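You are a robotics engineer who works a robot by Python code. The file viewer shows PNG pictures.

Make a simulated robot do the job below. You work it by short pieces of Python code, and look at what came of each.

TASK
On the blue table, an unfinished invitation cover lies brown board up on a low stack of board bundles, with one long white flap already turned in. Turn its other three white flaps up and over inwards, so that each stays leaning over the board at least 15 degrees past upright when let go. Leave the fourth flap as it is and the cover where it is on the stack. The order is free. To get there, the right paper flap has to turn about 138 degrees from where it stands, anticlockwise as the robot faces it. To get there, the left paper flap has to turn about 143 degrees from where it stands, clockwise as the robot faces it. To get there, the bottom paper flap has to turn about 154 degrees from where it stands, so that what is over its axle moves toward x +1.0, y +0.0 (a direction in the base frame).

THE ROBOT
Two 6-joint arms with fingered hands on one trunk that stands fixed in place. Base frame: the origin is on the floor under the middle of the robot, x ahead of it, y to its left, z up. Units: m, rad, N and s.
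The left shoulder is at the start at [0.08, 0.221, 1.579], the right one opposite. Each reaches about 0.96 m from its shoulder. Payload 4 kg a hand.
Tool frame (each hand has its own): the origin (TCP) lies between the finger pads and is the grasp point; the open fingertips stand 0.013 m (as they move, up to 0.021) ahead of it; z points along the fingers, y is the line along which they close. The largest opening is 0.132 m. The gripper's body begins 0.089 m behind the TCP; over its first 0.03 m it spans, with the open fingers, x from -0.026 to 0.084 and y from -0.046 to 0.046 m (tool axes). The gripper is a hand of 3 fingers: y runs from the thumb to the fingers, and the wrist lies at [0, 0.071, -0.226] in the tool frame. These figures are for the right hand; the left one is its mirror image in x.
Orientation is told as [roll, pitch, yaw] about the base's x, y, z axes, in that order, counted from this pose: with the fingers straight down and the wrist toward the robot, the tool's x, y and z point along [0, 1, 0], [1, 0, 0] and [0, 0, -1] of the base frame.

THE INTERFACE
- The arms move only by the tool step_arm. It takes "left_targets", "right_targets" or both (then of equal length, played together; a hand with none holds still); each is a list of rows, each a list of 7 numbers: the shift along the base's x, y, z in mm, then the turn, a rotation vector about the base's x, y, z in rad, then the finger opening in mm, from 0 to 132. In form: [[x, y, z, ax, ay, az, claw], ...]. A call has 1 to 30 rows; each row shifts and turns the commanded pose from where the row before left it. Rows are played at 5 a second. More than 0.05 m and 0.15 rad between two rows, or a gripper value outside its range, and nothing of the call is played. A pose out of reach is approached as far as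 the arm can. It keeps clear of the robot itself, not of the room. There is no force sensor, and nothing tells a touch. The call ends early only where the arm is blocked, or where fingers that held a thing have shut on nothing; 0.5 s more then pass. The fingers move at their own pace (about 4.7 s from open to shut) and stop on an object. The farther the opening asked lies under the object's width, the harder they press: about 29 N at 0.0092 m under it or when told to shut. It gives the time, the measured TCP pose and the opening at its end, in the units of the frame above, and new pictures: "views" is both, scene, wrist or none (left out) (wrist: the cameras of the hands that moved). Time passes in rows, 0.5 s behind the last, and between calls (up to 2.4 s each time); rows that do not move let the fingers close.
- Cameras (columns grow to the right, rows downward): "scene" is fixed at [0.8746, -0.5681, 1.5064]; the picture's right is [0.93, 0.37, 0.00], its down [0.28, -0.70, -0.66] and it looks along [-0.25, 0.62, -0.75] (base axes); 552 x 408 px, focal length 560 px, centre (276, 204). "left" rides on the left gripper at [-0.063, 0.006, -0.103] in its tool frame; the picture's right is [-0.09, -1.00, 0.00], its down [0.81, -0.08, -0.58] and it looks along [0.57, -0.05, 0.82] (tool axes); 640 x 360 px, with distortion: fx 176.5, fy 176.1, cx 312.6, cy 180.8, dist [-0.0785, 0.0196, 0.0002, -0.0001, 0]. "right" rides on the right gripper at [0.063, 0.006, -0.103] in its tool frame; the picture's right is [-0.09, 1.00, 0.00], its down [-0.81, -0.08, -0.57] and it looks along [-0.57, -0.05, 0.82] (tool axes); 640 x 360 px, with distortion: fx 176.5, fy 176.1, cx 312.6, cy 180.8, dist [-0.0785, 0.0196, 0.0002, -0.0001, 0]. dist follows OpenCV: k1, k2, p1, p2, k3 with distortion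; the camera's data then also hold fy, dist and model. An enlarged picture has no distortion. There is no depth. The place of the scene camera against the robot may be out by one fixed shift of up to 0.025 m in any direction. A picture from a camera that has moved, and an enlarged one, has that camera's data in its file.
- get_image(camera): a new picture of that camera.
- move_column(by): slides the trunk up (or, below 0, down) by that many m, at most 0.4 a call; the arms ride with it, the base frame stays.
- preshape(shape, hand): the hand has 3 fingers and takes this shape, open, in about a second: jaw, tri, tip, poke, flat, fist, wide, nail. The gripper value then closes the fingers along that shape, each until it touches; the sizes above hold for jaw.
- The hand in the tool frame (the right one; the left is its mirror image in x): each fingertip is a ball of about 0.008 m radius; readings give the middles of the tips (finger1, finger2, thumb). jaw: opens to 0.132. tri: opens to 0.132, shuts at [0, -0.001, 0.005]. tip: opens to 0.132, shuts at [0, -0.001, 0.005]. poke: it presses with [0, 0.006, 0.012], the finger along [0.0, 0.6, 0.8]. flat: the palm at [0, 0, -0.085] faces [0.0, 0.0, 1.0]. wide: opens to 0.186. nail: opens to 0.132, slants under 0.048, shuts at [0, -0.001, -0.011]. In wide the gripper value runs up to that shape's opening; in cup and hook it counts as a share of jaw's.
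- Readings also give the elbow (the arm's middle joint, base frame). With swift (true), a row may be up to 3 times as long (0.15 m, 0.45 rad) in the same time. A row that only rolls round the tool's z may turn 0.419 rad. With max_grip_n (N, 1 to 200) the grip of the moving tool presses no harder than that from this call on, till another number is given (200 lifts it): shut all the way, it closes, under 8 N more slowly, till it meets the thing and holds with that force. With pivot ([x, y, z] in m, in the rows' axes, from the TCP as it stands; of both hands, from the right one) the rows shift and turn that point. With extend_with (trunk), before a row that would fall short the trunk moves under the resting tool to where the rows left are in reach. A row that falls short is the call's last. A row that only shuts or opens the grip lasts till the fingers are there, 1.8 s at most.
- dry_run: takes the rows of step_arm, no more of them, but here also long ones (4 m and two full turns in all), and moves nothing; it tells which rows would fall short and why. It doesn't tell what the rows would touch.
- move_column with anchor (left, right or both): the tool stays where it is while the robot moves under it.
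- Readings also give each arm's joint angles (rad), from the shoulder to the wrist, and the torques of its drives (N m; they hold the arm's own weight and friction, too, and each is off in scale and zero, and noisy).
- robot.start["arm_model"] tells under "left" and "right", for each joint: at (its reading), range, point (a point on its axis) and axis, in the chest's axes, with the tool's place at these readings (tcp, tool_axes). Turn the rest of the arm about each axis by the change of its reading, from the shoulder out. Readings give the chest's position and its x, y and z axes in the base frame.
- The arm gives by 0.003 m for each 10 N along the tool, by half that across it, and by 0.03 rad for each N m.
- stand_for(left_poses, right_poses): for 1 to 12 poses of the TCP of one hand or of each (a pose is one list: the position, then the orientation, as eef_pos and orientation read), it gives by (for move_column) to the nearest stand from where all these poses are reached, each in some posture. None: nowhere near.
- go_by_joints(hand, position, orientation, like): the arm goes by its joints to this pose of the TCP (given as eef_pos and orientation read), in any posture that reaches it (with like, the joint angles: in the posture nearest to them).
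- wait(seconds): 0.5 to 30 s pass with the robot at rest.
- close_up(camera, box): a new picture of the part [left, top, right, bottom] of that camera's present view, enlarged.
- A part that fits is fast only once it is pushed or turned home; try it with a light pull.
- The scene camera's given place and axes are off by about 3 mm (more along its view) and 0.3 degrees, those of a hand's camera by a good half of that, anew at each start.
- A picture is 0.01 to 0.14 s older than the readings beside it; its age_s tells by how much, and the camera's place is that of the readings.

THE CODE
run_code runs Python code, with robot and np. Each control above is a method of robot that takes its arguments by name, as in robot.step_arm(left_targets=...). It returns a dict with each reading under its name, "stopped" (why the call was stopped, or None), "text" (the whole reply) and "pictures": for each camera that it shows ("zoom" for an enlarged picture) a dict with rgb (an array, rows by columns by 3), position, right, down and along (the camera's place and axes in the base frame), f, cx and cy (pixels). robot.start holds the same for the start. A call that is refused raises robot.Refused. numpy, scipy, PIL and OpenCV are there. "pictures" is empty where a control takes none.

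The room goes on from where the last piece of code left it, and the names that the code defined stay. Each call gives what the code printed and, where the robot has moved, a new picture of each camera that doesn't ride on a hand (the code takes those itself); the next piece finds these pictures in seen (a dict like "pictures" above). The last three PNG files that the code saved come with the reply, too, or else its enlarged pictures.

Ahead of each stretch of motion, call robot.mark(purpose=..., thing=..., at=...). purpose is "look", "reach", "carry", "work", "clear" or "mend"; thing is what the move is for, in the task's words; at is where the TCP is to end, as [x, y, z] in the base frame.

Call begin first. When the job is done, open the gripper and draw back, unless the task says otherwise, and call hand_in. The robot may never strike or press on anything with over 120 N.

Request:
begin()

```text
The code runs in /workdir/runs/start0.
clock: 0.0
left_eef_pos: [0.6015, 0.2208, 0.9515]
left_orientation: [0.0, 0.002, 0.002]
left_finger_gap: 0.1319
left_shape: jaw
left_fingertips: [[-0.0118, 0.0743, 0.0046], [0.0126, 0.0744, 0.0049], [0.0004, -0.0751, 0.0034]]
left_joint angles: [0.0, 0.712, 0.0, 0.548, 0.0, -1.955, 0.0]
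left_joint torques: [-0.75, 14.52, -0.86, 6.53, 0.29, -0.3, 0.03]
left_elbow: [0.3536, 0.2212, 1.3187]
right_eef_pos: [0.5655, -0.3611, 0.9517]
right_orientation: [0.001, 0.002, 0.0]
right_finger_gap: 0.1318
right_shape: jaw
right_fingertips: [[0.0126, 0.0742, 0.0052], [-0.0122, 0.0738, 0.0048], [0.0001, -0.0746, 0.003]]
right_joint angles: [0.25, 0.607, 0.0, 0.74, -0.176, -2.021, -0.271]
right_joint torques: [-0.6, 19.23, 2.2, 6.67, -0.12, -0.64, -0.26]
right_elbow: [0.3163, -0.2837, 1.2936]
trunk travel left (down, up): [-0.832, 0.008]
chest position: [0.0065, -0.0005, 1.5797]
chest axes: [[1.0, -0.0002, -0.0035], [0.0002, 1.0, 0.0004], [0.0035, -0.0004, 1.0]]
at 0 s; pictures: scene
```

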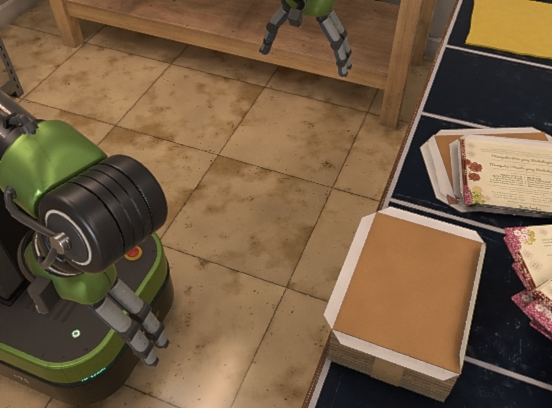

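```python
from PIL import Image
import cv2
print(robot.start.keys())
print(robot.start['arm_model'])
p=robot.start['pictures']['scene']
print({k:v for k,v in p.items() if k!='rgb'})
z=robot.close_up(camera='scene',box=[300,190,520,408])
print(z['text'])
Z=z['pictures']['zoom']
print({k:v for k,v in Z.items() if k!='rgb'},Z['rgb'].shape)
Image.fromarray(Z['rgb']).save('z0.png')
for c in ['left','right']:
    r=robot.get_image(camera=c)
    P=r['pictures'][c]
    print({k:v for k,v in P.items() if k!='rgb'})
    Image.fromarray(P['rgb']).save(c+'0.png')
    globals()[c+'0']=P
```

```text
dict_keys(['stopped', 'text', 'clock', 'left_eef_pos', 'left_orientation', 'left_finger_gap', 'left_shape', 'left_fingertips', 'left_joint angles', 'left_joint torques', 'left_elbow', 'right_eef_pos', 'right_orientation', 'right_finger_gap', 'right_shape', 'right_fingertips', 'right_joint angles', 'right_joint torques', 'right_elbow', 'trunk travel left (down, up)', 'chest position', 'chest axes', 'pictures', 'arm_model'])
{'left': {'at': [0.0, 0.7114, 0.0, 0.54734, 0.0, -1.95459, 0.0], 'range': [[-1.8675, 1.8675], [-1.15192, 2.16421], [0.0, 0.0], [0.03491, 2.56563], [-2.86234, 2.86234], [-2.00713, 2.00713], [-3.00197, 3.00197]], 'point': [[0.0741, 0.2215, 0.1039], [0.0745, 0.2214, 0.0003], [0.1482, 0.2214, -0.0846], [0.3489, 0.2213, -0.258], [0.4417, 0.2213, -0.3274], [0.6633, 0.2213, -0.3981], [0.6186, 0.2213, -0.4519]], 'axis': [[-0.0035, 0.0004, 1.0], [0.0, -1.0, 0.0004], [0.0, 0.0, 0.0], [0.0, -1.0, 0.0004], [-0.9527, 0.0001, 0.3038], [0.0, -1.0, 0.0004], [0.6385, 0.0003, 0.7696]], 'slides': [False, False, False, False, False, False, False], 'tcp': [0.5938, 0.2212, -0.6241], 'tool_axes': [[0.0, 1.0, -0.0003], [1.0, 0.0, 0.0056], [0.0056, -0.0003, -1.0]]}, 'right': {'at': [0.24888, 0.6065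, 0.0, 0.74002, -0.1761, -2.02092, -0.26983], 'range': [[-1.8675, 1.8675], [-1.15192, 2.16421], [0.0, 0.0], [0.03491, 2.56563], [-2.86234, 2.86234], [-2.00713, 2.00713], [-3.00197, 3.00197]], 'point': [[0.0741, -0.2202, 0.1041], [0.0745, -0.2202, 0.0005], [0.137, -0.2361, -0.0917], [0.3129, -0.2807, -0.2851], [0.4083, -0.3049, -0.3461], [0.6283, -0.3608, -0.397], [0.5836, -0.3608, -0.4509]], 'axis': [[0.0035, -0.0004, -1.0], [-0.2464, -0.9692, -0.0005], [0.0, 0.0, 0.0], [-0.2464, -0.9692, -0.0005], [0.9457, -0.2403, -0.2189], [-0.2054, -0.9637, 0.1704], [-0.6383, -0.0001, -0.7698]], 'slides': [False, False, False, False, False, False, False], 'tcp': [0.5589, -0.3608, -0.623], 'tool_axes': [[0.0002, 1.0, -0.0003], [1.0, -0.0002, 0.0058], [0.0058, -0.0003, -1.0]]}}
{'position': array([ 0.8746, -0.5681,  1.5064]), 'right': array([0.9292, 0.3695, 0.    ]), 'down': array([ 0.2765, -0.6953, -0.6634]), 'along': array([-0.2451,  0.6164, -0.7483]), 'f': 560.5, 'cx': 276.0, 'cy': 204.0, 'age_s': 0.033}
1.87 times; it has an f, cx and cy of its own
{'position': array([ 0.8746, -0.5681,  1.5064]), 'right': array([0.9292, 0.3695, 0.    ]), 'down': array([ 0.2765, -0.6953, -0.6634]), 'along': array([-0.2451,  0.6164, -0.7483]), 'f': 1049.0, 'cx': 35.4, 'cy': 26.2, 'age_s': 0.033} (408, 552, 3)
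{'position': array([0.6055, 0.1578, 1.0538]), 'right': array([-9.957e-01, -9.250e-02,  6.000e-04]), 'down': array([-0.0753,  0.8142,  0.5757]), 'along': array([-0.0538,  0.5731, -0.8178]), 'f': 176.5, 'cx': 312.6, 'cy': 180.8, 'fy': 176.1, 'dist': array([-0.0785,  0.0196,  0.0002, -0.0001,  0.    ]), 'model': 'radial', 'age_s': 0.022}
{'position': array([ 0.5705, -0.2965,  1.0538]), 'right': array([ 0.9957, -0.0933, -0.0014]), 'down': array([-0.0755, -0.8142,  0.5757]), 'along': array([-0.0548, -0.5731, -0.8177]), 'f': 176.5, 'cx': 312.6, 'cy': 180.8, 'fy': 176.1, 'dist': array([-0.0785,  0.0196,  0.0002, -0.0001,  0.    ]), 'model': 'radial', 'age_s': 0.033}
at 0 s; pictures: z0.png, left0.png, right0.png
```

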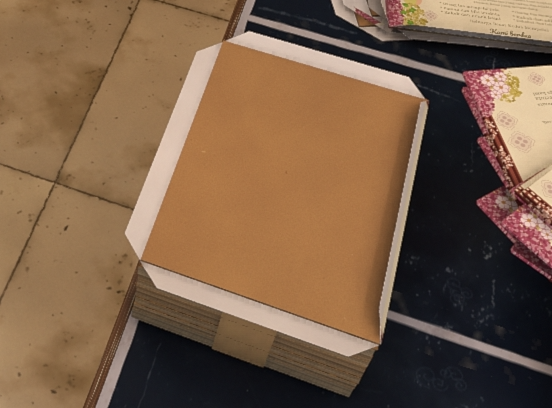

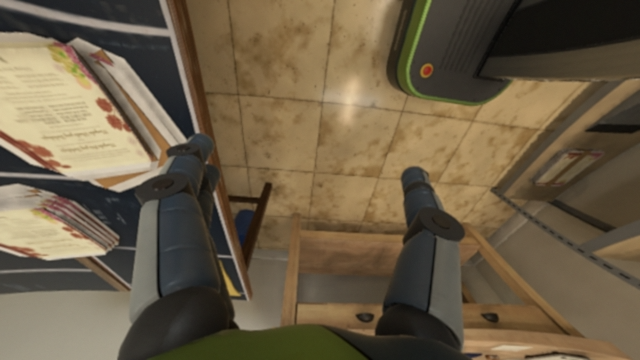

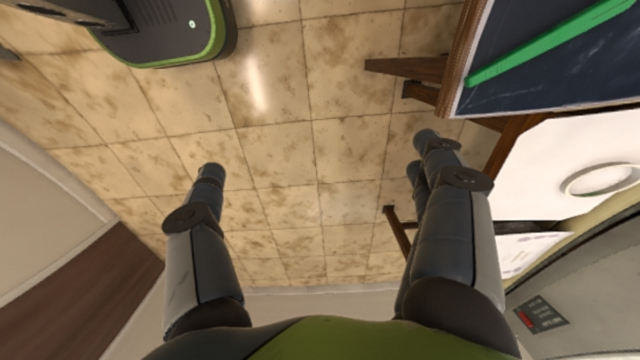

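```python
def ray(P,u,v):
    if 'dist' in P and P['dist'] is not None:
        K=np.array([[P['f'],0,P['cx']],[0,P.get('fy',P['f']),P['cy']],[0,0,1]])
        x,y=cv2.undistortPointsIter(np.array([[[u,v]]],float),K,np.array(P['dist']),None,None,(cv2.TERM_CRITERIA_COUNT|cv2.TERM_CRITERIA_EPS,100,1e-9))[0,0]
    else:
        x=(u-P['cx'])/P['f'];y=(v-P['cy'])/P['f']
    d=x*np.array(P['right'])+y*np.array(P['down'])+np.array(P['along'])
    return np.array(P['position']),d/np.linalg.norm(d)
def onz(P,u,v,z):
    o,d=ray(P,u,v);return o+d*(z-o[2])/d[2]
def proj(P,X):
    X=np.atleast_2d(X)-np.array(P['position'])
    x=X@P['right']/(X@P['along']);y=X@P['down']/(X@P['along'])
    if 'dist' in P and P['dist'] is not None:
        k1,k2,p1,p2,k3=P['dist'];r2=x*x+y*y;s=1+k1*r2+k2*r2*r2
        x,y=x*s+2*p1*x*y+p2*(r2+2*x*x),y*s+p1*(r2+2*y*y)+2*p2*x*y
    return np.c_[P['cx']+P['f']*x,P['cy']+P.get('fy',P['f'])*y]
def tri(*rs):
    A=np.zeros((3,3));b=np.zeros(3)
    for o,d in rs:
        M=np.eye(3)-np.outer(d,d);A+=M;b+=M@o
    X=np.linalg.solve(A,b)
    return X,[np.linalg.norm(np.cross(X-o,d)) for o,d in rs]
def zoom(cam,box,name,scale=2):
    Z=robot.close_up(camera=cam,box=box)['pictures']['zoom']
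    im=Image.fromarray(Z['rgb']);im=im.resize((im.width*scale,im.height*scale),Image.BICUBIC);im.save(name)
    return Z
np.set_printoptions(precision=4,suppress=True)
S0=robot.start['pictures']['scene']
Za=zoom('scene',[315,290,415,364],'za.png')
Zb=zoom('scene',[400,330,505,408],'zb.png')
Zc=zoom('scene',[355,190,495,293],'zc.png')
for Z in (Za,Zb,Zc):print(Z['f'],Z['cx'],Z['cy'])
```

```text
3090.2 -214.7 -474.2
2931.8 -647.2 -659.1
2209.9 -311.5 56.1
at 0 s; pictures: za.png, zb.png, zc.png
```

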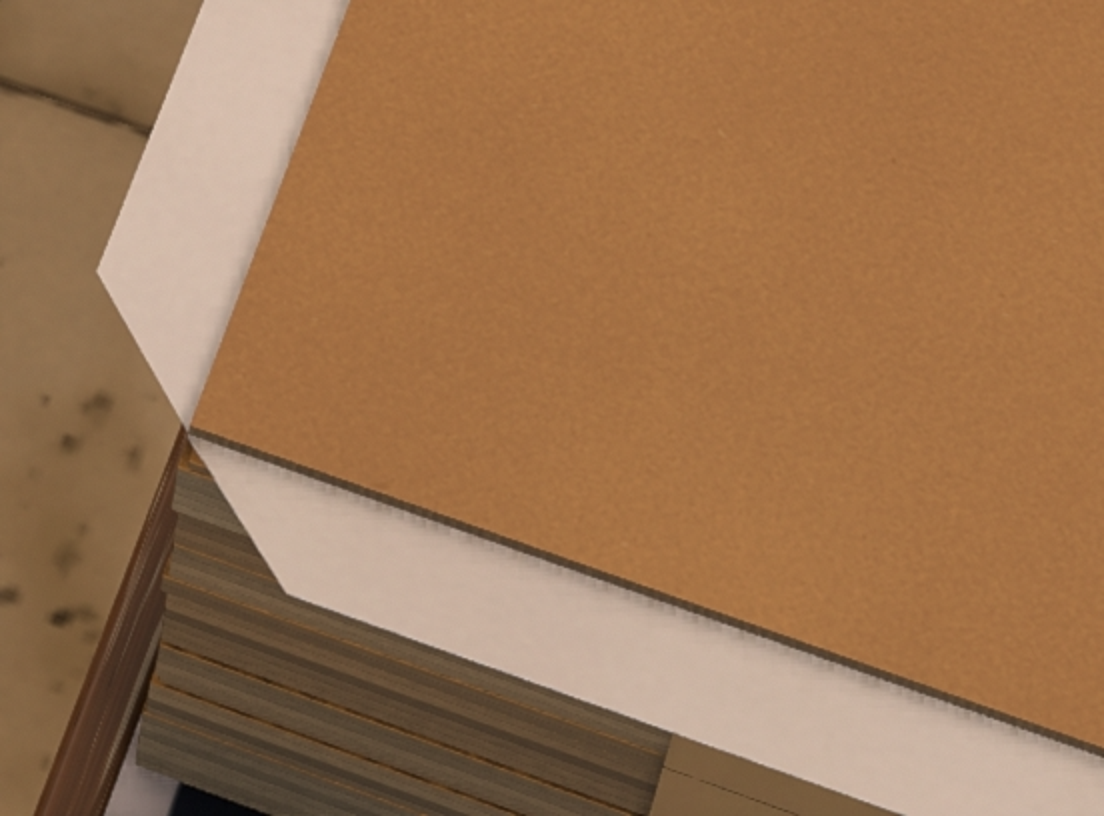

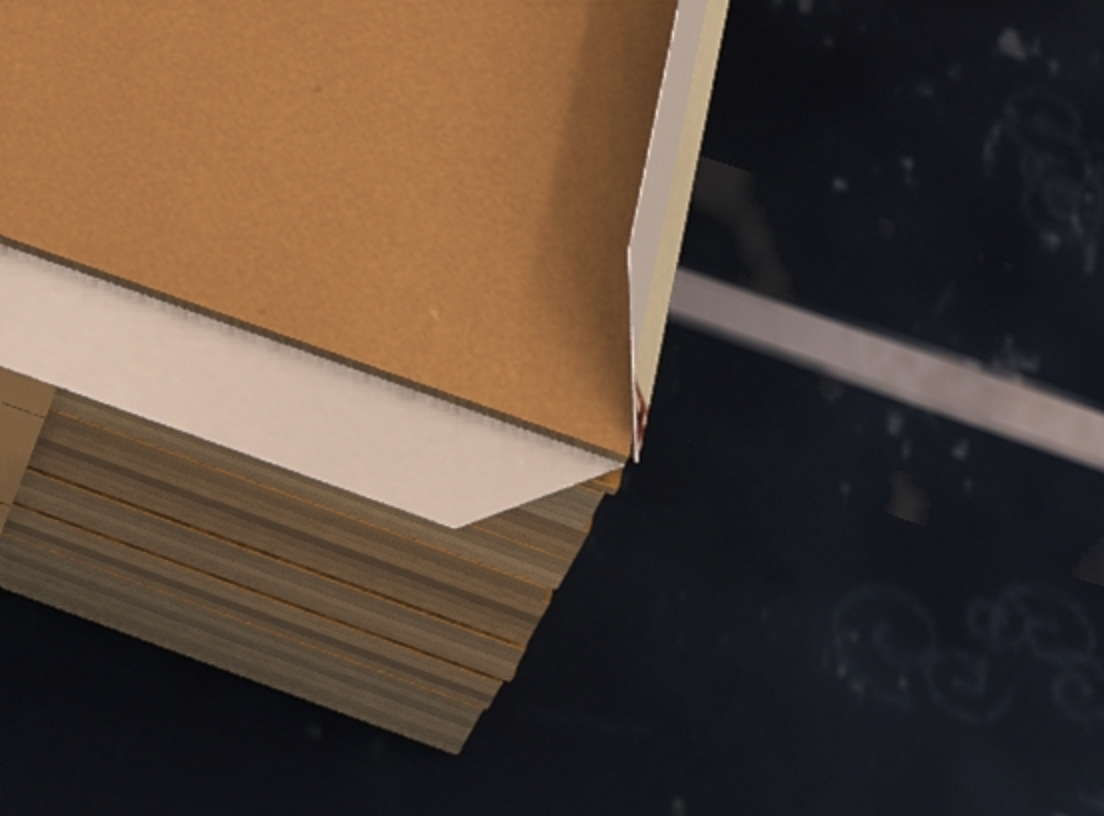

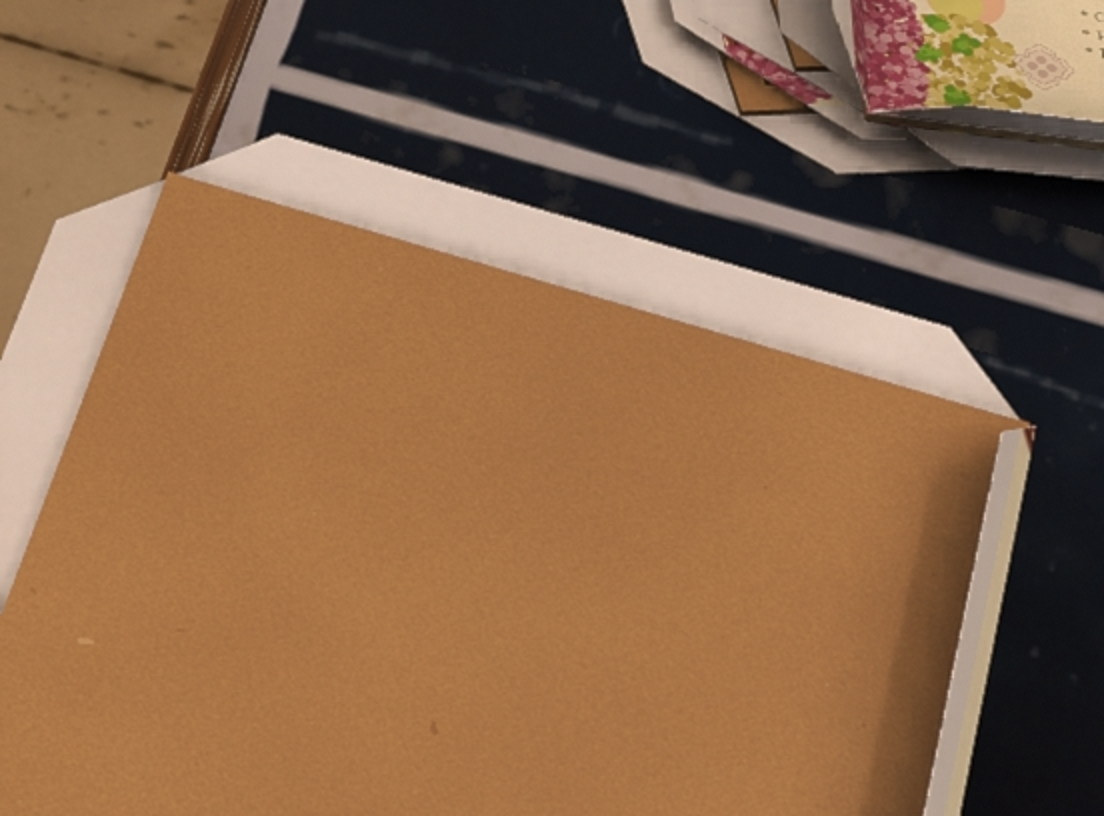

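```python
Zd=zoom('scene',[380,100,552,227],'zd.png')
Ze=zoom('left',[0,0,300,230],'ze.png')
Zf=zoom('right',[400,0,640,150],'zf.png')
for Z in (Zd,Ze,Zf):print({k:v for k,v in Z.items() if k!='rgb'},Z['rgb'].shape)
```

```text
{'position': array([ 0.8746, -0.5681,  1.5064]), 'right': array([0.9292, 0.3695, 0.    ]), 'down': array([ 0.2765, -0.6953, -0.6634]), 'along': array([-0.2451,  0.6164, -0.7483]), 'f': 1798.8, 'cx': -333.8, 'cy': 334.0, 'age_s': 0.033} (408, 552, 3)
{'position': array([0.6055, 0.1578, 1.0538]), 'right': array([-0.9957, -0.0925,  0.0006]), 'down': array([-0.0753,  0.8142,  0.5757]), 'along': array([-0.0538,  0.5731, -0.8178]), 'f': 253.9, 'cx': 562.5, 'cy': 282.8, 'age_s': 0.022} (358, 640, 3)
{'position': array([ 0.5705, -0.2965,  1.0538]), 'right': array([ 0.9957, -0.0933, -0.0014]), 'down': array([-0.0755, -0.8142,  0.5757]), 'along': array([-0.0548, -0.5731, -0.8177]), 'f': 384.9, 'cx': -143.9, 'cy': 427.1, 'age_s': 0.033} (358, 640, 3)
at 0 s; pictures: zd.png, ze.png, zf.png
```

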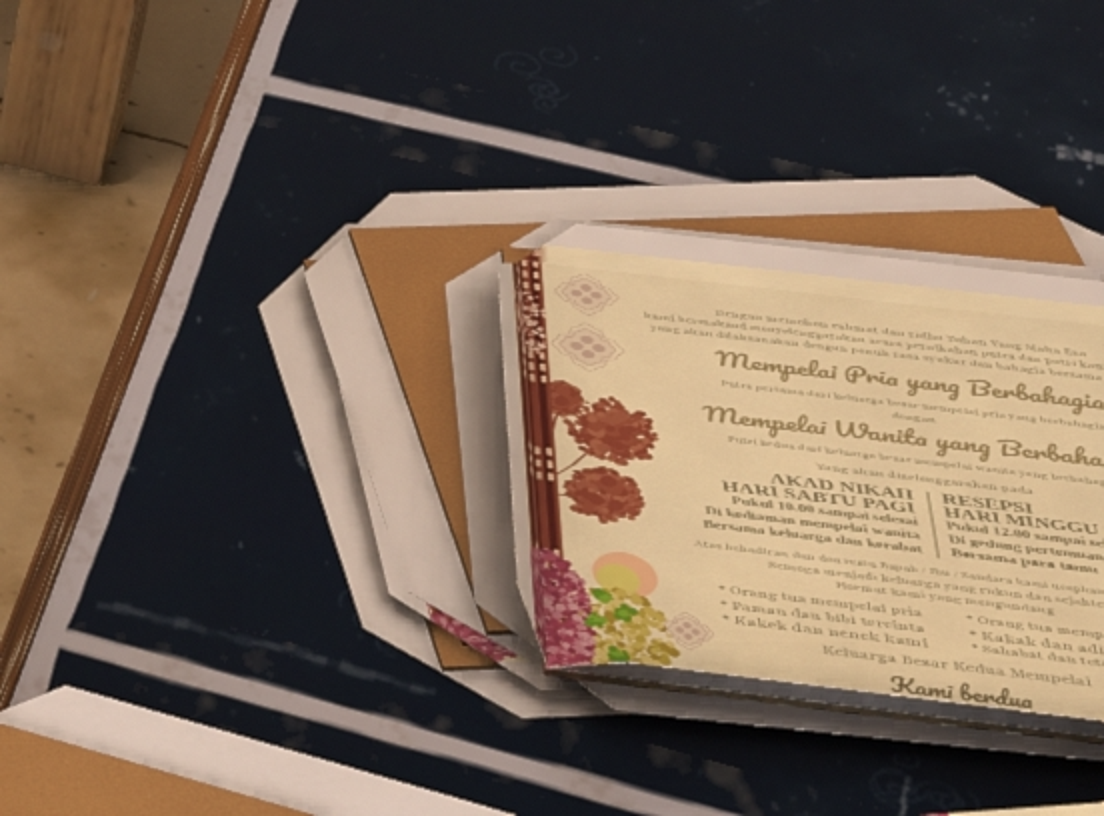

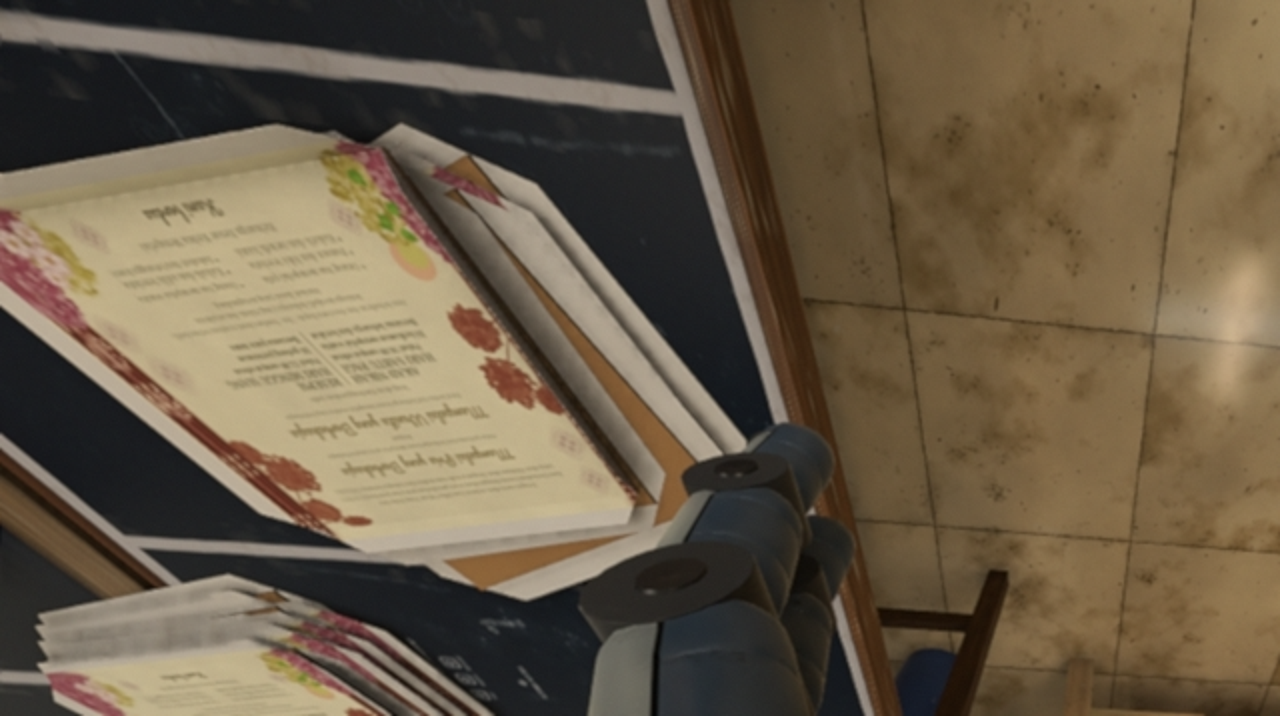

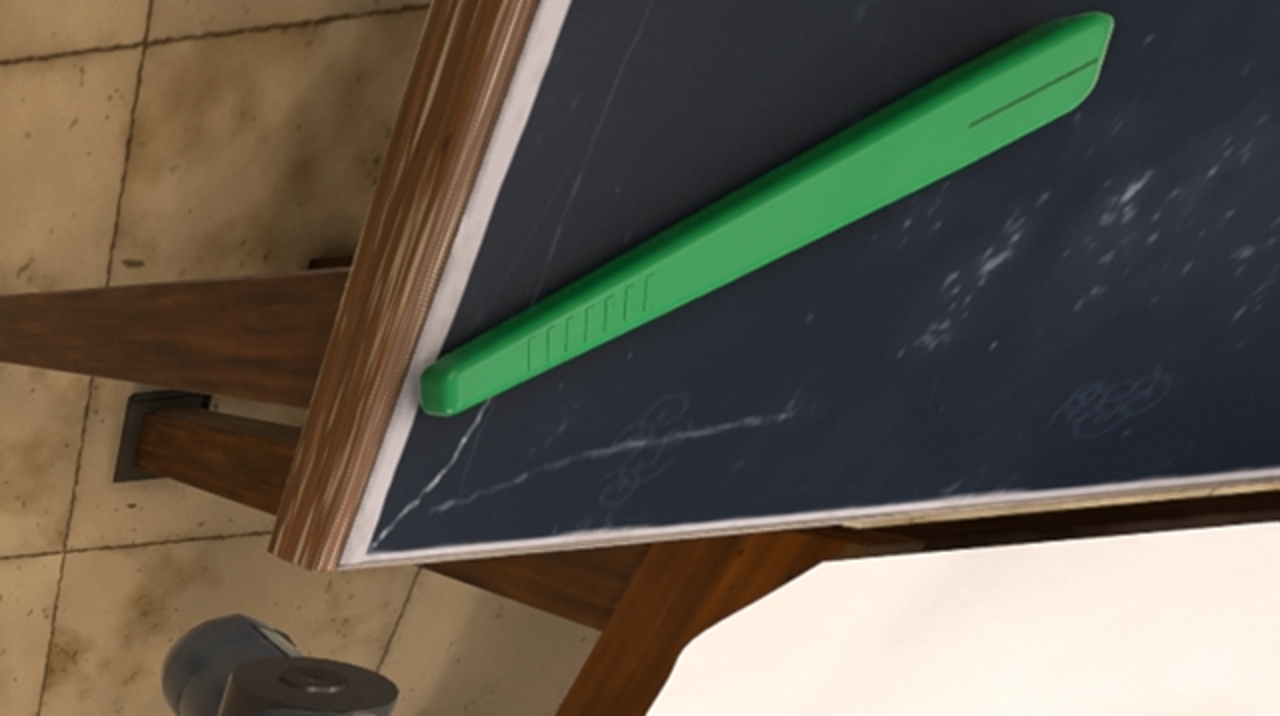

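```python
prs=[((68,628),(683,116)),((59,648),(676,89)),((612,430),(508,381)),((604,493),(474,327)),((441,668),(469,155)),((524,718),(401,123)),((362,628),(538,184)),((1056,207),(482,588)),((976,176),(526,600))]
for a,b in prs:
    r1=ray(Zd,a[0]/2,a[1]/2);r2=ray(Ze,b[0]/2,b[1]/2)
    print(tri(r1,r2))
from scipy.spatial.transform import Rotation as Rot
R0=np.array([[0,1,0],[1,0,0],[0,0,-1.]]).T
def Rof(o): return Rot.from_euler('xyz',o).as_matrix()@R0
def oof(R): return Rot.from_matrix(R@R0.T).as_euler('xyz')
def tips(r,h):
    return np.array(r[h+'_eef_pos'])+np.array(r[h+'_fingertips'])@Rof(r[h+'_orientation']).T
from PIL import ImageDraw
def zoomm(cam,box,name,pts,scale=2,rad=0.008):
    Z=robot.close_up(camera=cam,box=box)['pictures']['zoom']
    im=Image.fromarray(Z['rgb']);im=im.resize((im.width*scale,im.height*scale),Image.BICUBIC)
    d=ImageDraw.Draw(im)
    for X in pts:
        u,v=proj(Z,X)[0]*scale; r=rad*Z['f']*scale/((X-Z['position'])@Z['along'])
        d.ellipse([u-r,v-r,u+r,v+r],outline=(255,0,0));print(name,X,round(u),round(v),round(r,1))
    im.save(name);return Z
Zg=zoomm('scene',[250,0,370,90],'zg.png',tips(robot.start,'left'))
Zh=zoomm('scene',[20,250,200,383],'zh.png',tips(robot.start,'right'))
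```

```text
(array([0.8123, 0.1444, 0.7478]), [np.float64(0.0040582890046300625), np.float64(0.004058289004630291)])
(array([0.8116, 0.1353, 0.7483]), [np.float64(0.004285241764182227), np.float64(0.0042852417641821745)])
(array([0.9449, 0.2702, 0.7606]), [np.float64(0.0015394191759534354), np.float64(0.0015394191759531609)])
(array([0.9464, 0.2425, 0.7608]), [np.float64(0.0019257287032091784), np.float64(0.0019257287032093274)])
(array([0.9148, 0.1674, 0.7497]), [np.float64(0.002553417474723282), np.float64(0.002553417474723216)])
(array([0.9395, 0.1582, 0.7486]), [np.float64(0.002640629065128933), np.float64(0.0026406290651289684)])
(array([0.8911, 0.1762, 0.7476]), [np.float64(0.0028383819082510634), np.float64(0.0028383819082509476)])
(array([1.0613, 0.4329, 0.7537]), [np.float64(0.00028689400416311917), np.float64(0.00028689400416321165)])
(array([1.0373, 0.443 , 0.7517]), [np.float64(0.00045276974169845645), np.float64(0.00045276974169837964)])
zg.png [0.6758 0.2091 0.9468] 794 646 42.9
zg.png [0.6759 0.2335 0.9465] 833 577 42.3
zg.png [0.5264 0.221  0.9483] 80 439 41.1
zh.png [ 0.6397 -0.3485  0.9464] 800 582 44.9
zh.png [ 0.6393 -0.3733  0.9467] 725 702 46.1
zh.png [ 0.4909 -0.361   0.9488] 64 362 43.0
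at 0 s; pictures: zg.png, zh.png
```

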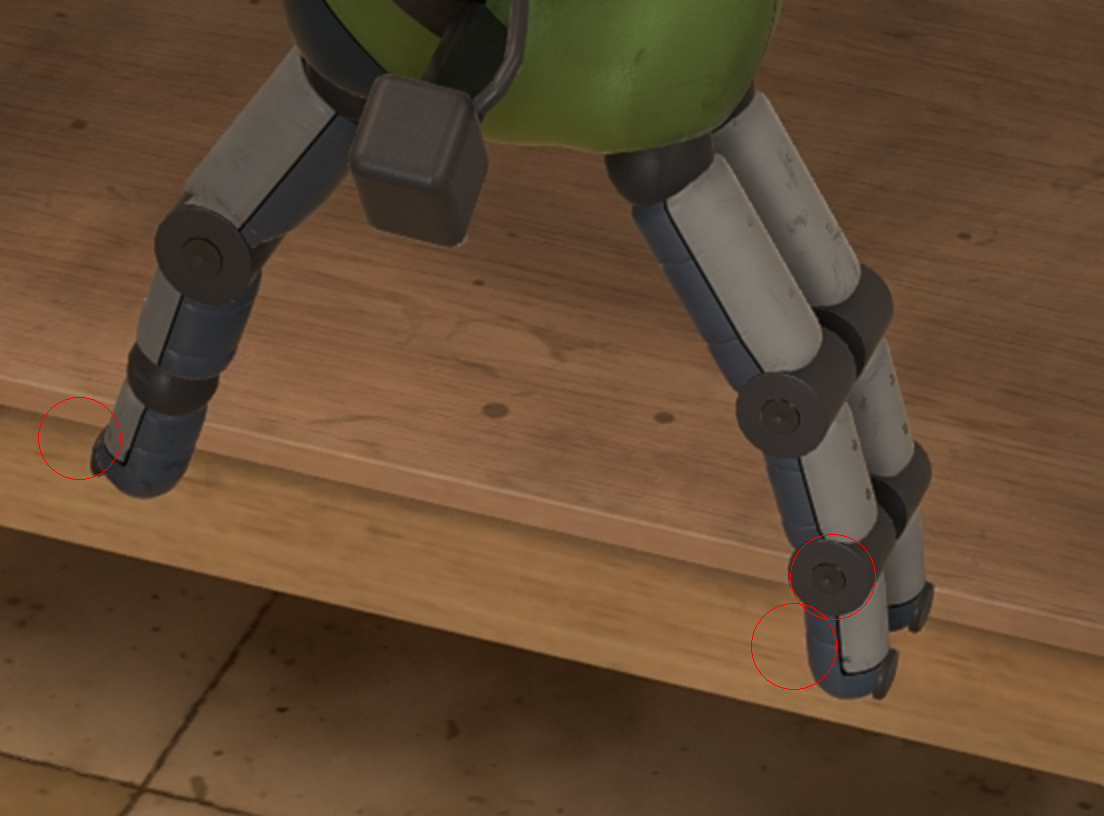

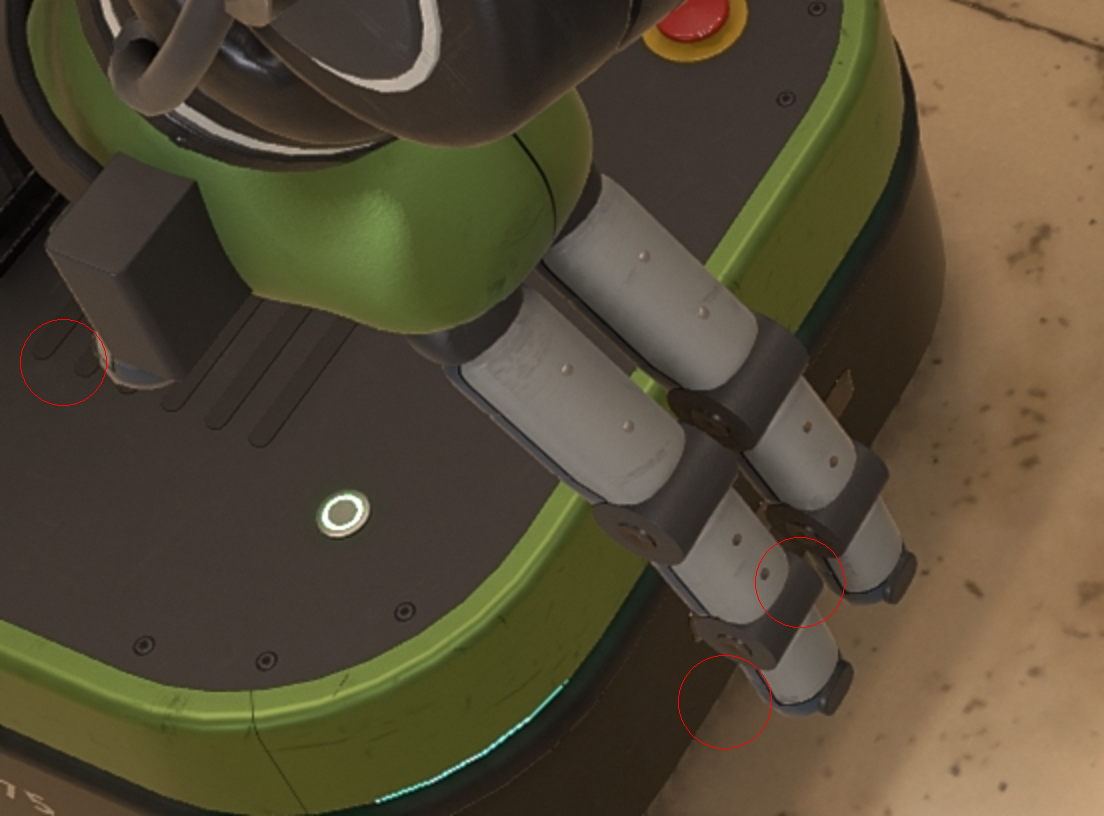

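```python
from scipy.optimize import least_squares
obs=[(Zg,tips(robot.start,'left'),[(849,656),(887,589),(146,452)]),(Zh,tips(robot.start,'right'),[(868,559),(803,670),(143,345)])]
def corr(P,q):
    P=dict(P);Rr=Rot.from_rotvec(q[3:6]).as_matrix()
    P['position']=np.array(P['position'])+q[:3]
    for k in('right','down','along'):P[k]=Rr@np.array(P[k])
    return P
def res(q):
    r=[]
    for Z,T,uv in obs: r+=list(((proj(corr(Z,q),T)*2-np.array(uv))/5).ravel())
    for a,b in prs:
        o1,d1=ray(corr(Zd,q),a[0]/2,a[1]/2);o2,d2=ray(Ze,b[0]/2,b[1]/2)
        n=np.cross(d1,d2);r.append((o1-o2)@n/np.linalg.norm(n)/0.004)
    r+=list(q[3:6]/0.004)+list(q[:3]/0.015)
    return r
s=least_squares(res,np.zeros(6));Q=s.x;print(Q,np.round(s.fun,1))
for a,b in prs:
    print(tri(ray(corr(Zd,Q),a[0]/2,a[1]/2),ray(Ze,b[0]/2,b[1]/2))[0])
def sc(Z,u,v,z): return onz(corr(Z,Q),u/2,v/2,z)
for zt in (0.74,0.75,0.76):
    print('table',zt,sc(Zb,459,754,zt),sc(Za,136,764,zt))
for zb in (0.82,0.83,0.84,0.85,0.86):
    print(zb,'NR',sc(Za,191,427,zb),'FR',sc(Zb,632,455,zb),'NL',sc(Zc,168,173,zb),'FL',sc(Zc,1032,423,zb))
```

```text
[-0.006  -0.0122  0.0067  0.0017  0.0001  0.0025] [ 0.1  0.3  0.2  0.  -0.8 -0.2  0.7 -0.2 -0.8  1.   0.5 -0.7 -0.  -0.1
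  0.2  0.1  0.2  0.1  0.1  0.   0.4  0.4  0.   0.6 -0.4 -0.8  0.4]
[0.8067 0.1425 0.7501]
[0.8061 0.1335 0.7504]
[0.9381 0.2671 0.7644]
[0.9399 0.2399 0.7641]
[0.909  0.1656 0.752 ]
[0.9339 0.1566 0.7506]
[0.8852 0.1742 0.7502]
[1.0539 0.4283 0.7582]
[1.0296 0.4377 0.7567]
table 0.74 [ 0.9703 -0.1999  0.74  ] [ 0.7983 -0.1993  0.74  ]
table 0.75 [ 0.969  -0.2048  0.75  ] [ 0.7992 -0.2042  0.75  ]
table 0.76 [ 0.9677 -0.2097  0.76  ] [ 0.8001 -0.2091  0.76  ]
0.82 NR [ 0.7977 -0.193   0.82  ] FR [ 0.9727 -0.1932  0.82  ] NL [0.7983 0.0375 0.82  ] FL [0.9738 0.0375 0.82  ]
0.83 NR [ 0.7987 -0.1986  0.83  ] FR [ 0.9712 -0.1987  0.83  ] NL [0.7993 0.0286 0.83  ] FL [0.9723 0.0286 0.83  ]
0.84 NR [ 0.7997 -0.2042  0.84  ] FR [ 0.9697 -0.2043  0.84  ] NL [0.8003 0.0197 0.84  ] FL [0.9708 0.0197 0.84  ]
0.85 NR [ 0.8008 -0.2098  0.85  ] FR [ 0.9682 -0.2099  0.85  ] NL [0.8014 0.0108 0.85  ] FL [0.9693 0.0108 0.85  ]
0.86 NR [ 0.8018 -0.2154  0.86  ] FR [ 0.9667 -0.2155  0.86  ] NL [0.8024 0.0018 0.86  ] FL [0.9677 0.0019 0.86  ]
at 0 s; pictures: none, as the robot has not moved
```

```python
fl={'bottom':[(Za,98,271),(Zc,57,219)],'right':[(Za,287,594),(Zb,455,527)],'left':[(Zc,276,133),(Zc,950,326)],'far':[(Zb,629,250),(Zc,1002,432)]}
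for k,v in fl.items():
    print(k)
    for z in (0.82,0.825,0.83,0.835,0.838,0.841,0.845,0.85,0.855,0.86):
        print('  ',z,[sc(*a,z)[:2] for a in v])
print(sc(Za,187,432,0.838),sc(Zb,629,463,0.838),sc(Zc,163,181,0.838),sc(Zb,639,462,0.838))
```

```text
bottom
   0.82 [array([ 0.7798, -0.1763]), array([0.7804, 0.0169])]
   0.825 [array([ 0.7804, -0.1792]), array([0.781 , 0.0125])]
   0.83 [array([ 0.7811, -0.1821]), array([0.7817, 0.0082])]
   0.835 [array([ 0.7817, -0.185 ]), array([0.7823, 0.0039])]
   0.838 [array([ 0.7821, -0.1867]), array([0.7827, 0.0013])]
   0.841 [array([ 0.7825, -0.1885]), array([ 0.7831, -0.0012])]
   0.845 [array([ 0.783 , -0.1908]), array([ 0.7836, -0.0047])]
   0.85 [array([ 0.7836, -0.1937]), array([ 0.7842, -0.009 ])]
   0.855 [array([ 0.7843, -0.1967]), array([ 0.7849, -0.0133])]
   0.86 [array([ 0.7849, -0.1996]), array([ 0.7855, -0.0176])]
right
   0.82 [array([ 0.8157, -0.2105]), array([ 0.954 , -0.2108])]
   0.825 [array([ 0.8161, -0.2132]), array([ 0.9534, -0.2134])]
   0.83 [array([ 0.8165, -0.2158]), array([ 0.9528, -0.2161])]
   0.835 [array([ 0.8169, -0.2185]), array([ 0.9522, -0.2188])]
   0.838 [array([ 0.8171, -0.2201]), array([ 0.9518, -0.2204])]
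   0.841 [array([ 0.8173, -0.2217]), array([ 0.9514, -0.222 ])]
   0.845 [array([ 0.8176, -0.2238]), array([ 0.9509, -0.2241])]
   0.85 [array([ 0.818 , -0.2265]), array([ 0.9503, -0.2268])]
   0.855 [array([ 0.8184, -0.2292]), array([ 0.9497, -0.2294])]
   0.86 [array([ 0.8188, -0.2318]), array([ 0.9491, -0.2321])]
left
   0.82 [array([0.8164, 0.0566]), array([0.955 , 0.0565])]
   0.825 [array([0.8168, 0.0521]), array([0.9544, 0.0519])]
   0.83 [array([0.8171, 0.0475]), array([0.9538, 0.0473])]
   0.835 [array([0.8175, 0.0429]), array([0.9532, 0.0427])]
   0.838 [array([0.8177, 0.0401]), array([0.9528, 0.04  ])]
   0.841 [array([0.818 , 0.0374]), array([0.9524, 0.0372])]
   0.845 [array([0.8183, 0.0337]), array([0.9519, 0.0335])]
   0.85 [array([0.8186, 0.0291]), array([0.9513, 0.0289])]
   0.855 [array([0.819 , 0.0245]), array([0.9507, 0.0243])]
   0.86 [array([0.8194, 0.0199]), array([0.95  , 0.0197])]
far
   0.82 [array([ 0.9677, -0.1654]), array([0.9686, 0.033 ])]
   0.825 [array([ 0.967 , -0.1684]), array([0.9679, 0.0286])]
   0.83 [array([ 0.9663, -0.1714]), array([0.9672, 0.0242])]
   0.835 [array([ 0.9656, -0.1744]), array([0.9665, 0.0198])]
   0.838 [array([ 0.9651, -0.1762]), array([0.966 , 0.0171])]
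   0.841 [array([ 0.9647, -0.178 ]), array([0.9656, 0.0145])]
   0.845 [array([ 0.9641, -0.1804]), array([0.965 , 0.0109])]
   0.85 [array([ 0.9634, -0.1834]), array([0.9643, 0.0065])]
   0.855 [array([ 0.9627, -0.1864]), array([0.9636, 0.0021])]
   0.86 [array([ 0.962 , -0.1893]), array([ 0.9629, -0.0024])]
[ 0.7993 -0.2039  0.838 ] [ 0.9699 -0.2044  0.838 ] [0.7998 0.019  0.838 ] [ 0.971  -0.2038  0.838 ]
at 0 s; pictures: none, as the robot has not moved
```

```python
D=np.radians
TH=np.array([0,-0.031,0.008])
def pose(tip,o): return list(np.array(tip)-Rof(o)@TH)+list(o)
for pit in (-50,-55,-60):
  for yaw in (35,45,55):
    oL=[0,D(pit),D(-yaw)];oR=[0,D(pit),D(yaw)];oB=[0,D(pit),D(20)]
    L=[pose([0.86,-0.06,0.848],oL),pose([0.865,0.035,0.815],oL),pose([0.865,0.008,0.86],oL)]
    Rr=[pose([0.785,-0.13,0.815],oB),pose([0.81,-0.13,0.86],oB),pose([0.865,-0.22,0.815],oR),pose([0.865,-0.19,0.86],oR),pose([0.865,-0.11,0.848],oR)]
    r=robot.stand_for(left_poses=L,right_poses=Rr);print(pit,yaw,r['text'])
```

```text
-50 35 by: None
-50 45 by: None
-50 55 by: None
-55 35 by: None
-55 45 by: None
-55 55 by: None
-60 35 by: -0.5
-60 45 by: None
-60 55 by: None
at 0 s; pictures: scene
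```

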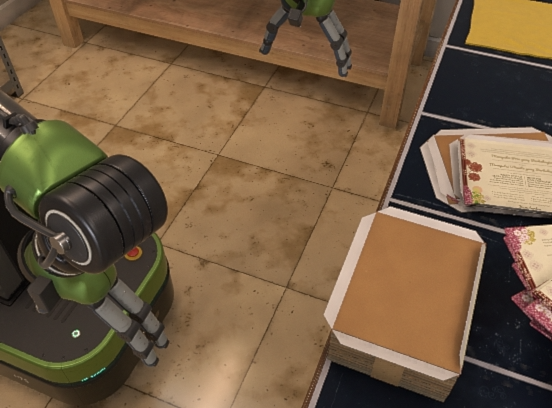

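```python
AM=robot.start['arm_model']
CP=np.array(robot.start['chest position']);CA=np.array(robot.start['chest axes']).T
def fk(h,q,dz=0,full=False):
    m=AM[h];R=np.eye(3);t=np.zeros(3);pts=[]
    for i in range(7):
        a=np.array(m['axis'][i]);p=np.array(m['point'][i]);pts.append(R@p+t)
        if np.linalg.norm(a)<.5: continue
        Ri=Rot.from_rotvec(a/np.linalg.norm(a)*(q[i]-m['at'][i])).as_matrix()
        t=t+R@(p-Ri@p);R=R@Ri
    c=CP+[0,0,dz]
    P=c+CA@(R@np.array(m['tcp'])+t);Rt=CA@R@np.array(m['tool_axes']).T
    if full:return P,Rt,[c+CA@p for p in pts]
    return P,Rt
IDX=[0,1,3,4,5,6]
def ik(h,p,R,dz,q0=None):
    m=AM[h];rg=np.array(m['range'])[IDX]
    q0=np.array(m['at'] if q0 is None else q0)
    def f(x):
        q=np.zeros(7);q[IDX]=x;P,Rt=fk(h,q,dz)
        return np.r_[P-p,0.2*Rot.from_matrix(Rt@R.T).as_rotvec()]
    s=least_squares(f,np.clip(q0[IDX],rg[:,0]+1e-4,rg[:,1]-1e-4),bounds=(rg[:,0],rg[:,1]))
    q=np.zeros(7);q[IDX]=s.x;return q,np.linalg.norm(s.fun)
print(fk('left',robot.start['left_joint angles'],0,True))
for dz in(-0.4,-0.5):
 for pit in (-55,-62,-70):
  for yaw in (30,45):
    oL=[0,D(pit),D(-yaw)];oR=[0,D(pit),D(yaw)];oB=[0,D(pit),D(15)]
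    print(dz,pit,yaw)
    for h,P in [('left',pose([0.845,-0.06,0.848],oL)),('left',pose([0.845,0.035,0.815],oL)),('right',pose([0.785,-0.13,0.815],oB)),('right',pose([0.845,-0.22,0.815],oR)),('right',pose([0.845,-0.11,0.848],oR))]:
        q,e=ik(h,np.array(P[:3]),Rof(P[3:]),dz);print('   ',h,np.round(q,2),round(e,4))
```

```text
(array([0.5987, 0.2208, 0.9541]), array([[ 0.0002,  1.    ,  0.0029],
       [ 1.    , -0.0002,  0.0001],
       [ 0.0001,  0.003 , -1.    ]]), [array([0.081 , 0.2209, 1.6834]), array([0.081 , 0.2209, 1.5798]), array([0.1545, 0.2209, 1.4947]), array([0.3547, 0.2208, 1.3207]), array([0.4473, 0.2208, 1.2511]), array([0.6688, 0.2208, 1.1799]), array([0.6239, 0.2209, 1.1262])])
-0.4 -55 30
    left [-0.32  1.04  0.    0.77  0.05 -1.55 -0.2 ] 0.0
    left [-0.18  0.91  0.    0.92  0.09 -1.59 -0.33] 0.0
    right [-0.1   0.65  0.    1.4   0.04 -1.8  -0.15] 0.0
    right [ 0.1   0.88  0.    0.98  0.15 -1.65 -0.6 ] 0.0
    right [-0.07  0.9   0.    1.04  0.12 -1.7  -0.43] 0.0
-0.4 -55 45
    left [-0.27  1.1   0.    0.64  0.13 -1.51 -0.51] 0.0
    left [-0.14  0.98  0.    0.78  0.16 -1.55 -0.64] 0.0
    right [-0.1   0.65  0.    1.4   0.04 -1.8  -0.15] 0.0
    right [ 0.14  0.99  0.    0.78  0.21 -1.6  -0.9 ] 0.0
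    right [-0.03  0.98  0.    0.89  0.18 -1.67 -0.72] 0.0
-0.4 -62 30
    left [-0.31  0.92  0.    0.96  0.08 -1.5  -0.2 ] 0.0
    left [-0.17  0.81  0.    1.06  0.13 -1.51 -0.34] 0.0
    right [-0.09  0.57  0.    1.5   0.06 -1.69 -0.15] 0.0
    right [ 0.12  0.8   0.    1.09  0.23 -1.57 -0.61] 0.0
    right [-0.05  0.81  0.    1.16  0.17 -1.63 -0.43] 0.0
-0.4 -62 45
    left [-0.25  0.98  0.    0.84  0.19 -1.48 -0.52] 0.0
    left [-0.11  0.89  0.    0.92  0.24 -1.5  -0.65] 0.0
    right [-0.09  0.57  0.    1.5   0.06 -1.69 -0.15] 0.0
    right [ 0.17  0.91  0.    0.87  0.31 -1.56 -0.92] 0.0
    right [ 0.    0.89  0.    1.    0.27 -1.62 -0.74] 0.0
-0.4 -70 30
    left [-0.3   0.81  0.    1.1   0.11 -1.39 -0.21] 0.0
    left [-0.15  0.71  0.    1.17  0.18 -1.39 -0.36] 0.0
    right [-0.08  0.48  0.    1.57  0.09 -1.54 -0.16] 0.0
    right [ 0.15  0.71  0.    1.17  0.32 -1.47 -0.64] 0.0
    right [-0.03  0.72  0.    1.26  0.24 -1.51 -0.45] 0.0
-0.4 -70 45
    left [-0.23  0.87  0.    0.97  0.27 -1.39 -0.54] 0.0
    left [-0.09  0.8   0.    1.02  0.33 -1.41 -0.68] 0.0
    right [-0.08  0.48  0.    1.57  0.09 -1.54 -0.16] 0.0
    right [ 0.2   0.84  0.    0.94  0.43 -1.48 -0.96] 0.0
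    right [ 0.03  0.81  0.    1.09  0.37 -1.53 -0.76] 0.0
-0.5 -55 30
    left [-0.32  1.14  0.    0.86  0.05 -1.74 -0.19] 0.0
    left [-0.18  1.01  0.    1.03  0.09 -1.79 -0.31] 0.0
    right [-0.1   0.78  0.    1.48  0.05 -2.01 -0.14] 0.0006
    right [ 0.1   0.98  0.    1.08  0.16 -1.85 -0.56] 0.0
    right [-0.07  1.02  0.    1.1   0.12 -1.89 -0.4 ] 0.0
-0.5 -55 45
    left [-0.27  1.2   0.    0.74  0.13 -1.71 -0.48] 0.0
    left [-0.14  1.07  0.    0.91  0.16 -1.76 -0.6 ] 0.0
    right [-0.1   0.78  0.    1.48  0.05 -2.01 -0.14] 0.0006
    right [ 0.14  1.07  0.    0.91  0.21 -1.81 -0.86] 0.0
    right [-0.03  1.09  0.    0.97  0.19 -1.86 -0.69] 0.0
-0.5 -62 30
    left [-0.31  1.02  0.    1.05  0.08 -1.69 -0.19] 0.0
    left [-0.17  0.91  0.    1.18  0.13 -1.72 -0.31] 0.0
    right [-0.09  0.7   0.    1.59  0.07 -1.91 -0.14] 0.0
    right [ 0.12  0.9   0.    1.2   0.23 -1.78 -0.56] 0.0
    right [-0.05  0.93  0.    1.24  0.18 -1.82 -0.4 ] 0.0
-0.5 -62 45
    left [-0.25  1.08  0.    0.94  0.19 -1.68 -0.48] 0.0
    left [-0.11  0.97  0.    1.05  0.24 -1.71 -0.6 ] 0.0
    right [-0.09  0.7   0.    1.59  0.07 -1.91 -0.14] 0.0
    right [ 0.17  0.99  0.    1.01  0.32 -1.76 -0.86] 0.0
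    right [ 0.    1.    0.    1.09  0.28 -1.81 -0.68] 0.0
-0.5 -70 30
    left [-0.3   0.91  0.    1.2   0.11 -1.6  -0.19] 0.0
    left [-0.15  0.81  0.    1.3   0.18 -1.61 -0.32] 0.0
    right [-0.08  0.61  0.    1.68  0.09 -1.77 -0.14] 0.0
    right [ 0.15  0.81  0.    1.3   0.32 -1.68 -0.57] 0.0
    right [-0.03  0.84  0.    1.35  0.24 -1.71 -0.4 ] 0.0
-0.5 -70 45
    left [-0.23  0.97  0.    1.09  0.27 -1.6  -0.48] 0.0
    left [-0.09  0.88  0.    1.16  0.33 -1.62 -0.61] 0.0
    right [-0.08  0.61  0.    1.68  0.09 -1.77 -0.14] 0.0
    right [ 0.2   0.91  0.    1.09  0.43 -1.68 -0.87] 0.0
    right [ 0.03  0.92  0.    1.19  0.38 -1.72 -0.69] 0.0
at 0 s; pictures: none, as the robot has not moved
```

```python
for pit in (-55,-62):
  for yaw in (35,45):
    oL=[0,D(pit),D(-yaw)];oR=[0,D(pit),D(yaw)];oB=[0,D(pit),D(15)]
    out=[]
    for h,P in [('left',pose([0.845,-0.06,0.848],oL)),('left',pose([0.845,0.035,0.815],oL)),('right',pose([0.785,-0.13,0.815],oB)),('right',pose([0.845,-0.22,0.815],oR)),('right',pose([0.845,-0.11,0.848],oR))]:
        out.append(robot.stand_for(**{h+'_poses':[P]})['text'])
    print(pit,yaw,out)
```

```text
-55 35 ['by: None', 'by: -0.5', 'by: -0.5', 'by: -0.5', 'by: -0.5']
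-55 45 ['by: None', 'by: -0.5', 'by: -0.5', 'by: -0.5', 'by: -0.5']
-62 35 ['by: -0.5', 'by: -0.5', 'by: -0.4', 'by: -0.5', 'by: -0.5']
-62 45 ['by: -0.5', 'by: -0.5', 'by: -0.4', 'by: -0.5', 'by: -0.5']
at 0 s; pictures: scene
```

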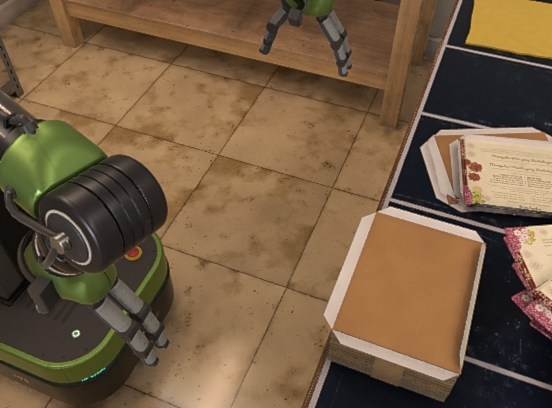

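```python
oL=[0,D(-62),D(-40)];oR=[0,D(-62),D(42)];oB=[0,D(-62),D(15)]
for h,p,o in [('left',[0.75,0.08,0.95],oL),('left',[0.73,0.09,0.94],oL),('left',[0.71,0.11,0.93],oL),('right',[0.74,-0.17,0.94],oB),('right',[0.73,-0.18,0.93],oB),('right',[0.72,-0.18,0.91],oB)]:
    for dz in (0,-0.2,-0.4):
        q,e=ik(h,np.array(p),Rof(o),dz);print(h,p,dz,np.round(q,2),round(e,4))
```

```text
left [0.75, 0.08, 0.95] 0 [-0.06  0.62  0.    0.52  0.3  -0.85 -0.8 ] 0.0
left [0.75, 0.08, 0.95] -0.2 [-0.06  0.47  0.    1.38  0.22 -1.53 -0.61] 0.0
left [0.75, 0.08, 0.95] -0.4 [-0.06  0.68  0.    1.63  0.25 -1.99 -0.5 ] 0.0
left [0.73, 0.09, 0.94] 0 [-0.05  0.53  0.    0.65  0.3  -0.89 -0.81] 0.0
left [0.73, 0.09, 0.94] -0.2 [-0.05  0.41  0.    1.44  0.23 -1.54 -0.62] 0.0
left [0.73, 0.09, 0.94] -0.4 [-0.05  0.62  0.    1.72  0.26 -2.01 -0.51] 0.0015
left [0.71, 0.11, 0.93] 0 [-0.01  0.45  0.    0.75  0.3  -0.92 -0.84] 0.0
left [0.71, 0.11, 0.93] -0.2 [-0.01  0.35  0.    1.51  0.24 -1.55 -0.66] 0.0
left [0.71, 0.11, 0.93] -0.4 [-0.01  0.55  0.    1.79  0.27 -2.01 -0.53] 0.0053
right [0.74, -0.17, 0.94] 0 [-0.02  0.42  0.    0.83  0.12 -0.88 -0.3 ] 0.0
right [0.74, -0.17, 0.94] -0.2 [-0.02  0.34  0.    1.54  0.09 -1.51 -0.23] 0.0
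right [0.74, -0.17, 0.94] -0.4 [-0.02  0.58  0.    1.81  0.1  -2.01 -0.19] 0.0002
right [0.73, -0.18, 0.93] 0 [ 0.    0.39  0.    0.84  0.13 -0.86 -0.33] 0.0
right [0.73, -0.18, 0.93] -0.2 [ 0.    0.31  0.    1.56  0.1  -1.5  -0.26] 0.0
right [0.73, -0.18, 0.93] -0.4 [ 0.    0.54  0.    1.84  0.11 -2.   -0.2 ] 0.0
right [0.72, -0.18, 0.91] 0 [ 0.    0.4   0.    0.77  0.14 -0.8  -0.34] 0.0
right [0.72, -0.18, 0.91] -0.2 [ 0.    0.27  0.    1.55  0.1  -1.45 -0.26] 0.0
right [0.72, -0.18, 0.91] -0.4 [ 0.    0.48  0.    1.86  0.11 -1.97 -0.21] 0.0
at 0 s; pictures: none, as the robot has not moved
```

```python
from scipy.interpolate import PchipInterpolator
cmd={h:dict(p=np.array(robot.start[h+'_eef_pos']),R=Rof(robot.start[h+'_orientation']),g=132.) for h in('left','right')}
def ease(n):
    t=np.arange(1,n+1)/n;return t*t*(3-2*t)
def rows_from(h,poses,g):
    p,R=cmd[h]['p'],cmd[h]['R'];rows=[]
    for (p2,R2) in poses:
        rows.append([float(x) for x in np.r_[(p2-p)*1000,Rot.from_matrix(R2@R.T).as_rotvec(),g]]);p,R=p2,R2
    return rows
def line(h,p,o,n):
    p0,R0_=cmd[h]['p'],cmd[h]['R'];w=Rot.from_matrix(Rof(o)@R0_.T).as_rotvec()
    return [(p0+s*(np.array(p)-p0),Rot.from_rotvec(w*s).as_matrix()@R0_) for s in ease(n)]
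def show(r):
    print('clock',r['clock'],'stopped',r['stopped'],'chest',r['chest position'])
    for h in('left','right'):
        print(h,'pos',r[h+'_eef_pos'],'err mm',np.round((np.array(r[h+'_eef_pos'])-cmd[h]['p'])*1000,1),'o',np.round(np.degrees(r[h+'_orientation']),1),'gap',r[h+'_finger_gap'])
        print('   tips',r[h+'_fingertips'],'thumb',tips(r,h)[2])
        print('   q',r[h+'_joint angles'],'tau',r[h+'_joint torques'])
def play(g=50,views=None,dry=False,**P):
    kw={h+'_targets':rows_from(h,v,g) for h,v in P.items()}
    if dry:
        print(robot.dry_run(**kw)['text']);return
    if views:kw['views']=views
    r=robot.step_arm(**kw)
    for h,v in P.items():cmd[h].update(p=v[-1][0],R=v[-1][1],g=g)
    show(r)
    if r['stopped']:print(r['text'])
    return r
PL=line('left',[0.75,0.075,0.935],[0,D(-65),D(-40)],16);PR=line('right',[0.735,-0.165,0.91],[0,D(-65),D(15)],16)
play(left=PL,right=PR,dry=True)
for h,P in(('left',PL),('right',PR)):
    for dz in(0,-0.4):print(h,dz,ik(h,*P[-1],dz))
```

```text
every row is in reach
left fingertips at the last pose, as now bent (base frame): [[0.766, 0.043, 1.001], [0.781, 0.061, 1.001], [0.725, 0.093, 0.866]]
right fingertips at the last pose, as now bent (base frame): [[0.765, -0.144, 0.976], [0.771, -0.167, 0.976], [0.706, -0.172, 0.841]]
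left 0 (array([-0.0644,  0.7342,  0.    ,  0.2114,  0.4316, -0.6295, -0.9416]), np.float64(0.0020199742049779685))
left -0.4 (array([-0.0626,  0.633 ,  0.    ,  1.649 ,  0.2693, -1.9111, -0.4972]), np.float64(9.806588252950689e-15))
right 0 (array([-0.0219,  0.4545,  0.    ,  0.6411,  0.1612, -0.6768, -0.3446]), np.float64(8.848807504328052e-13))
right -0.4 (array([-0.0219,  0.4844,  0.    ,  1.8305,  0.106 , -1.8879, -0.1852]), np.float64(4.498117839158179e-14))
at 0 s; pictures: scene
```

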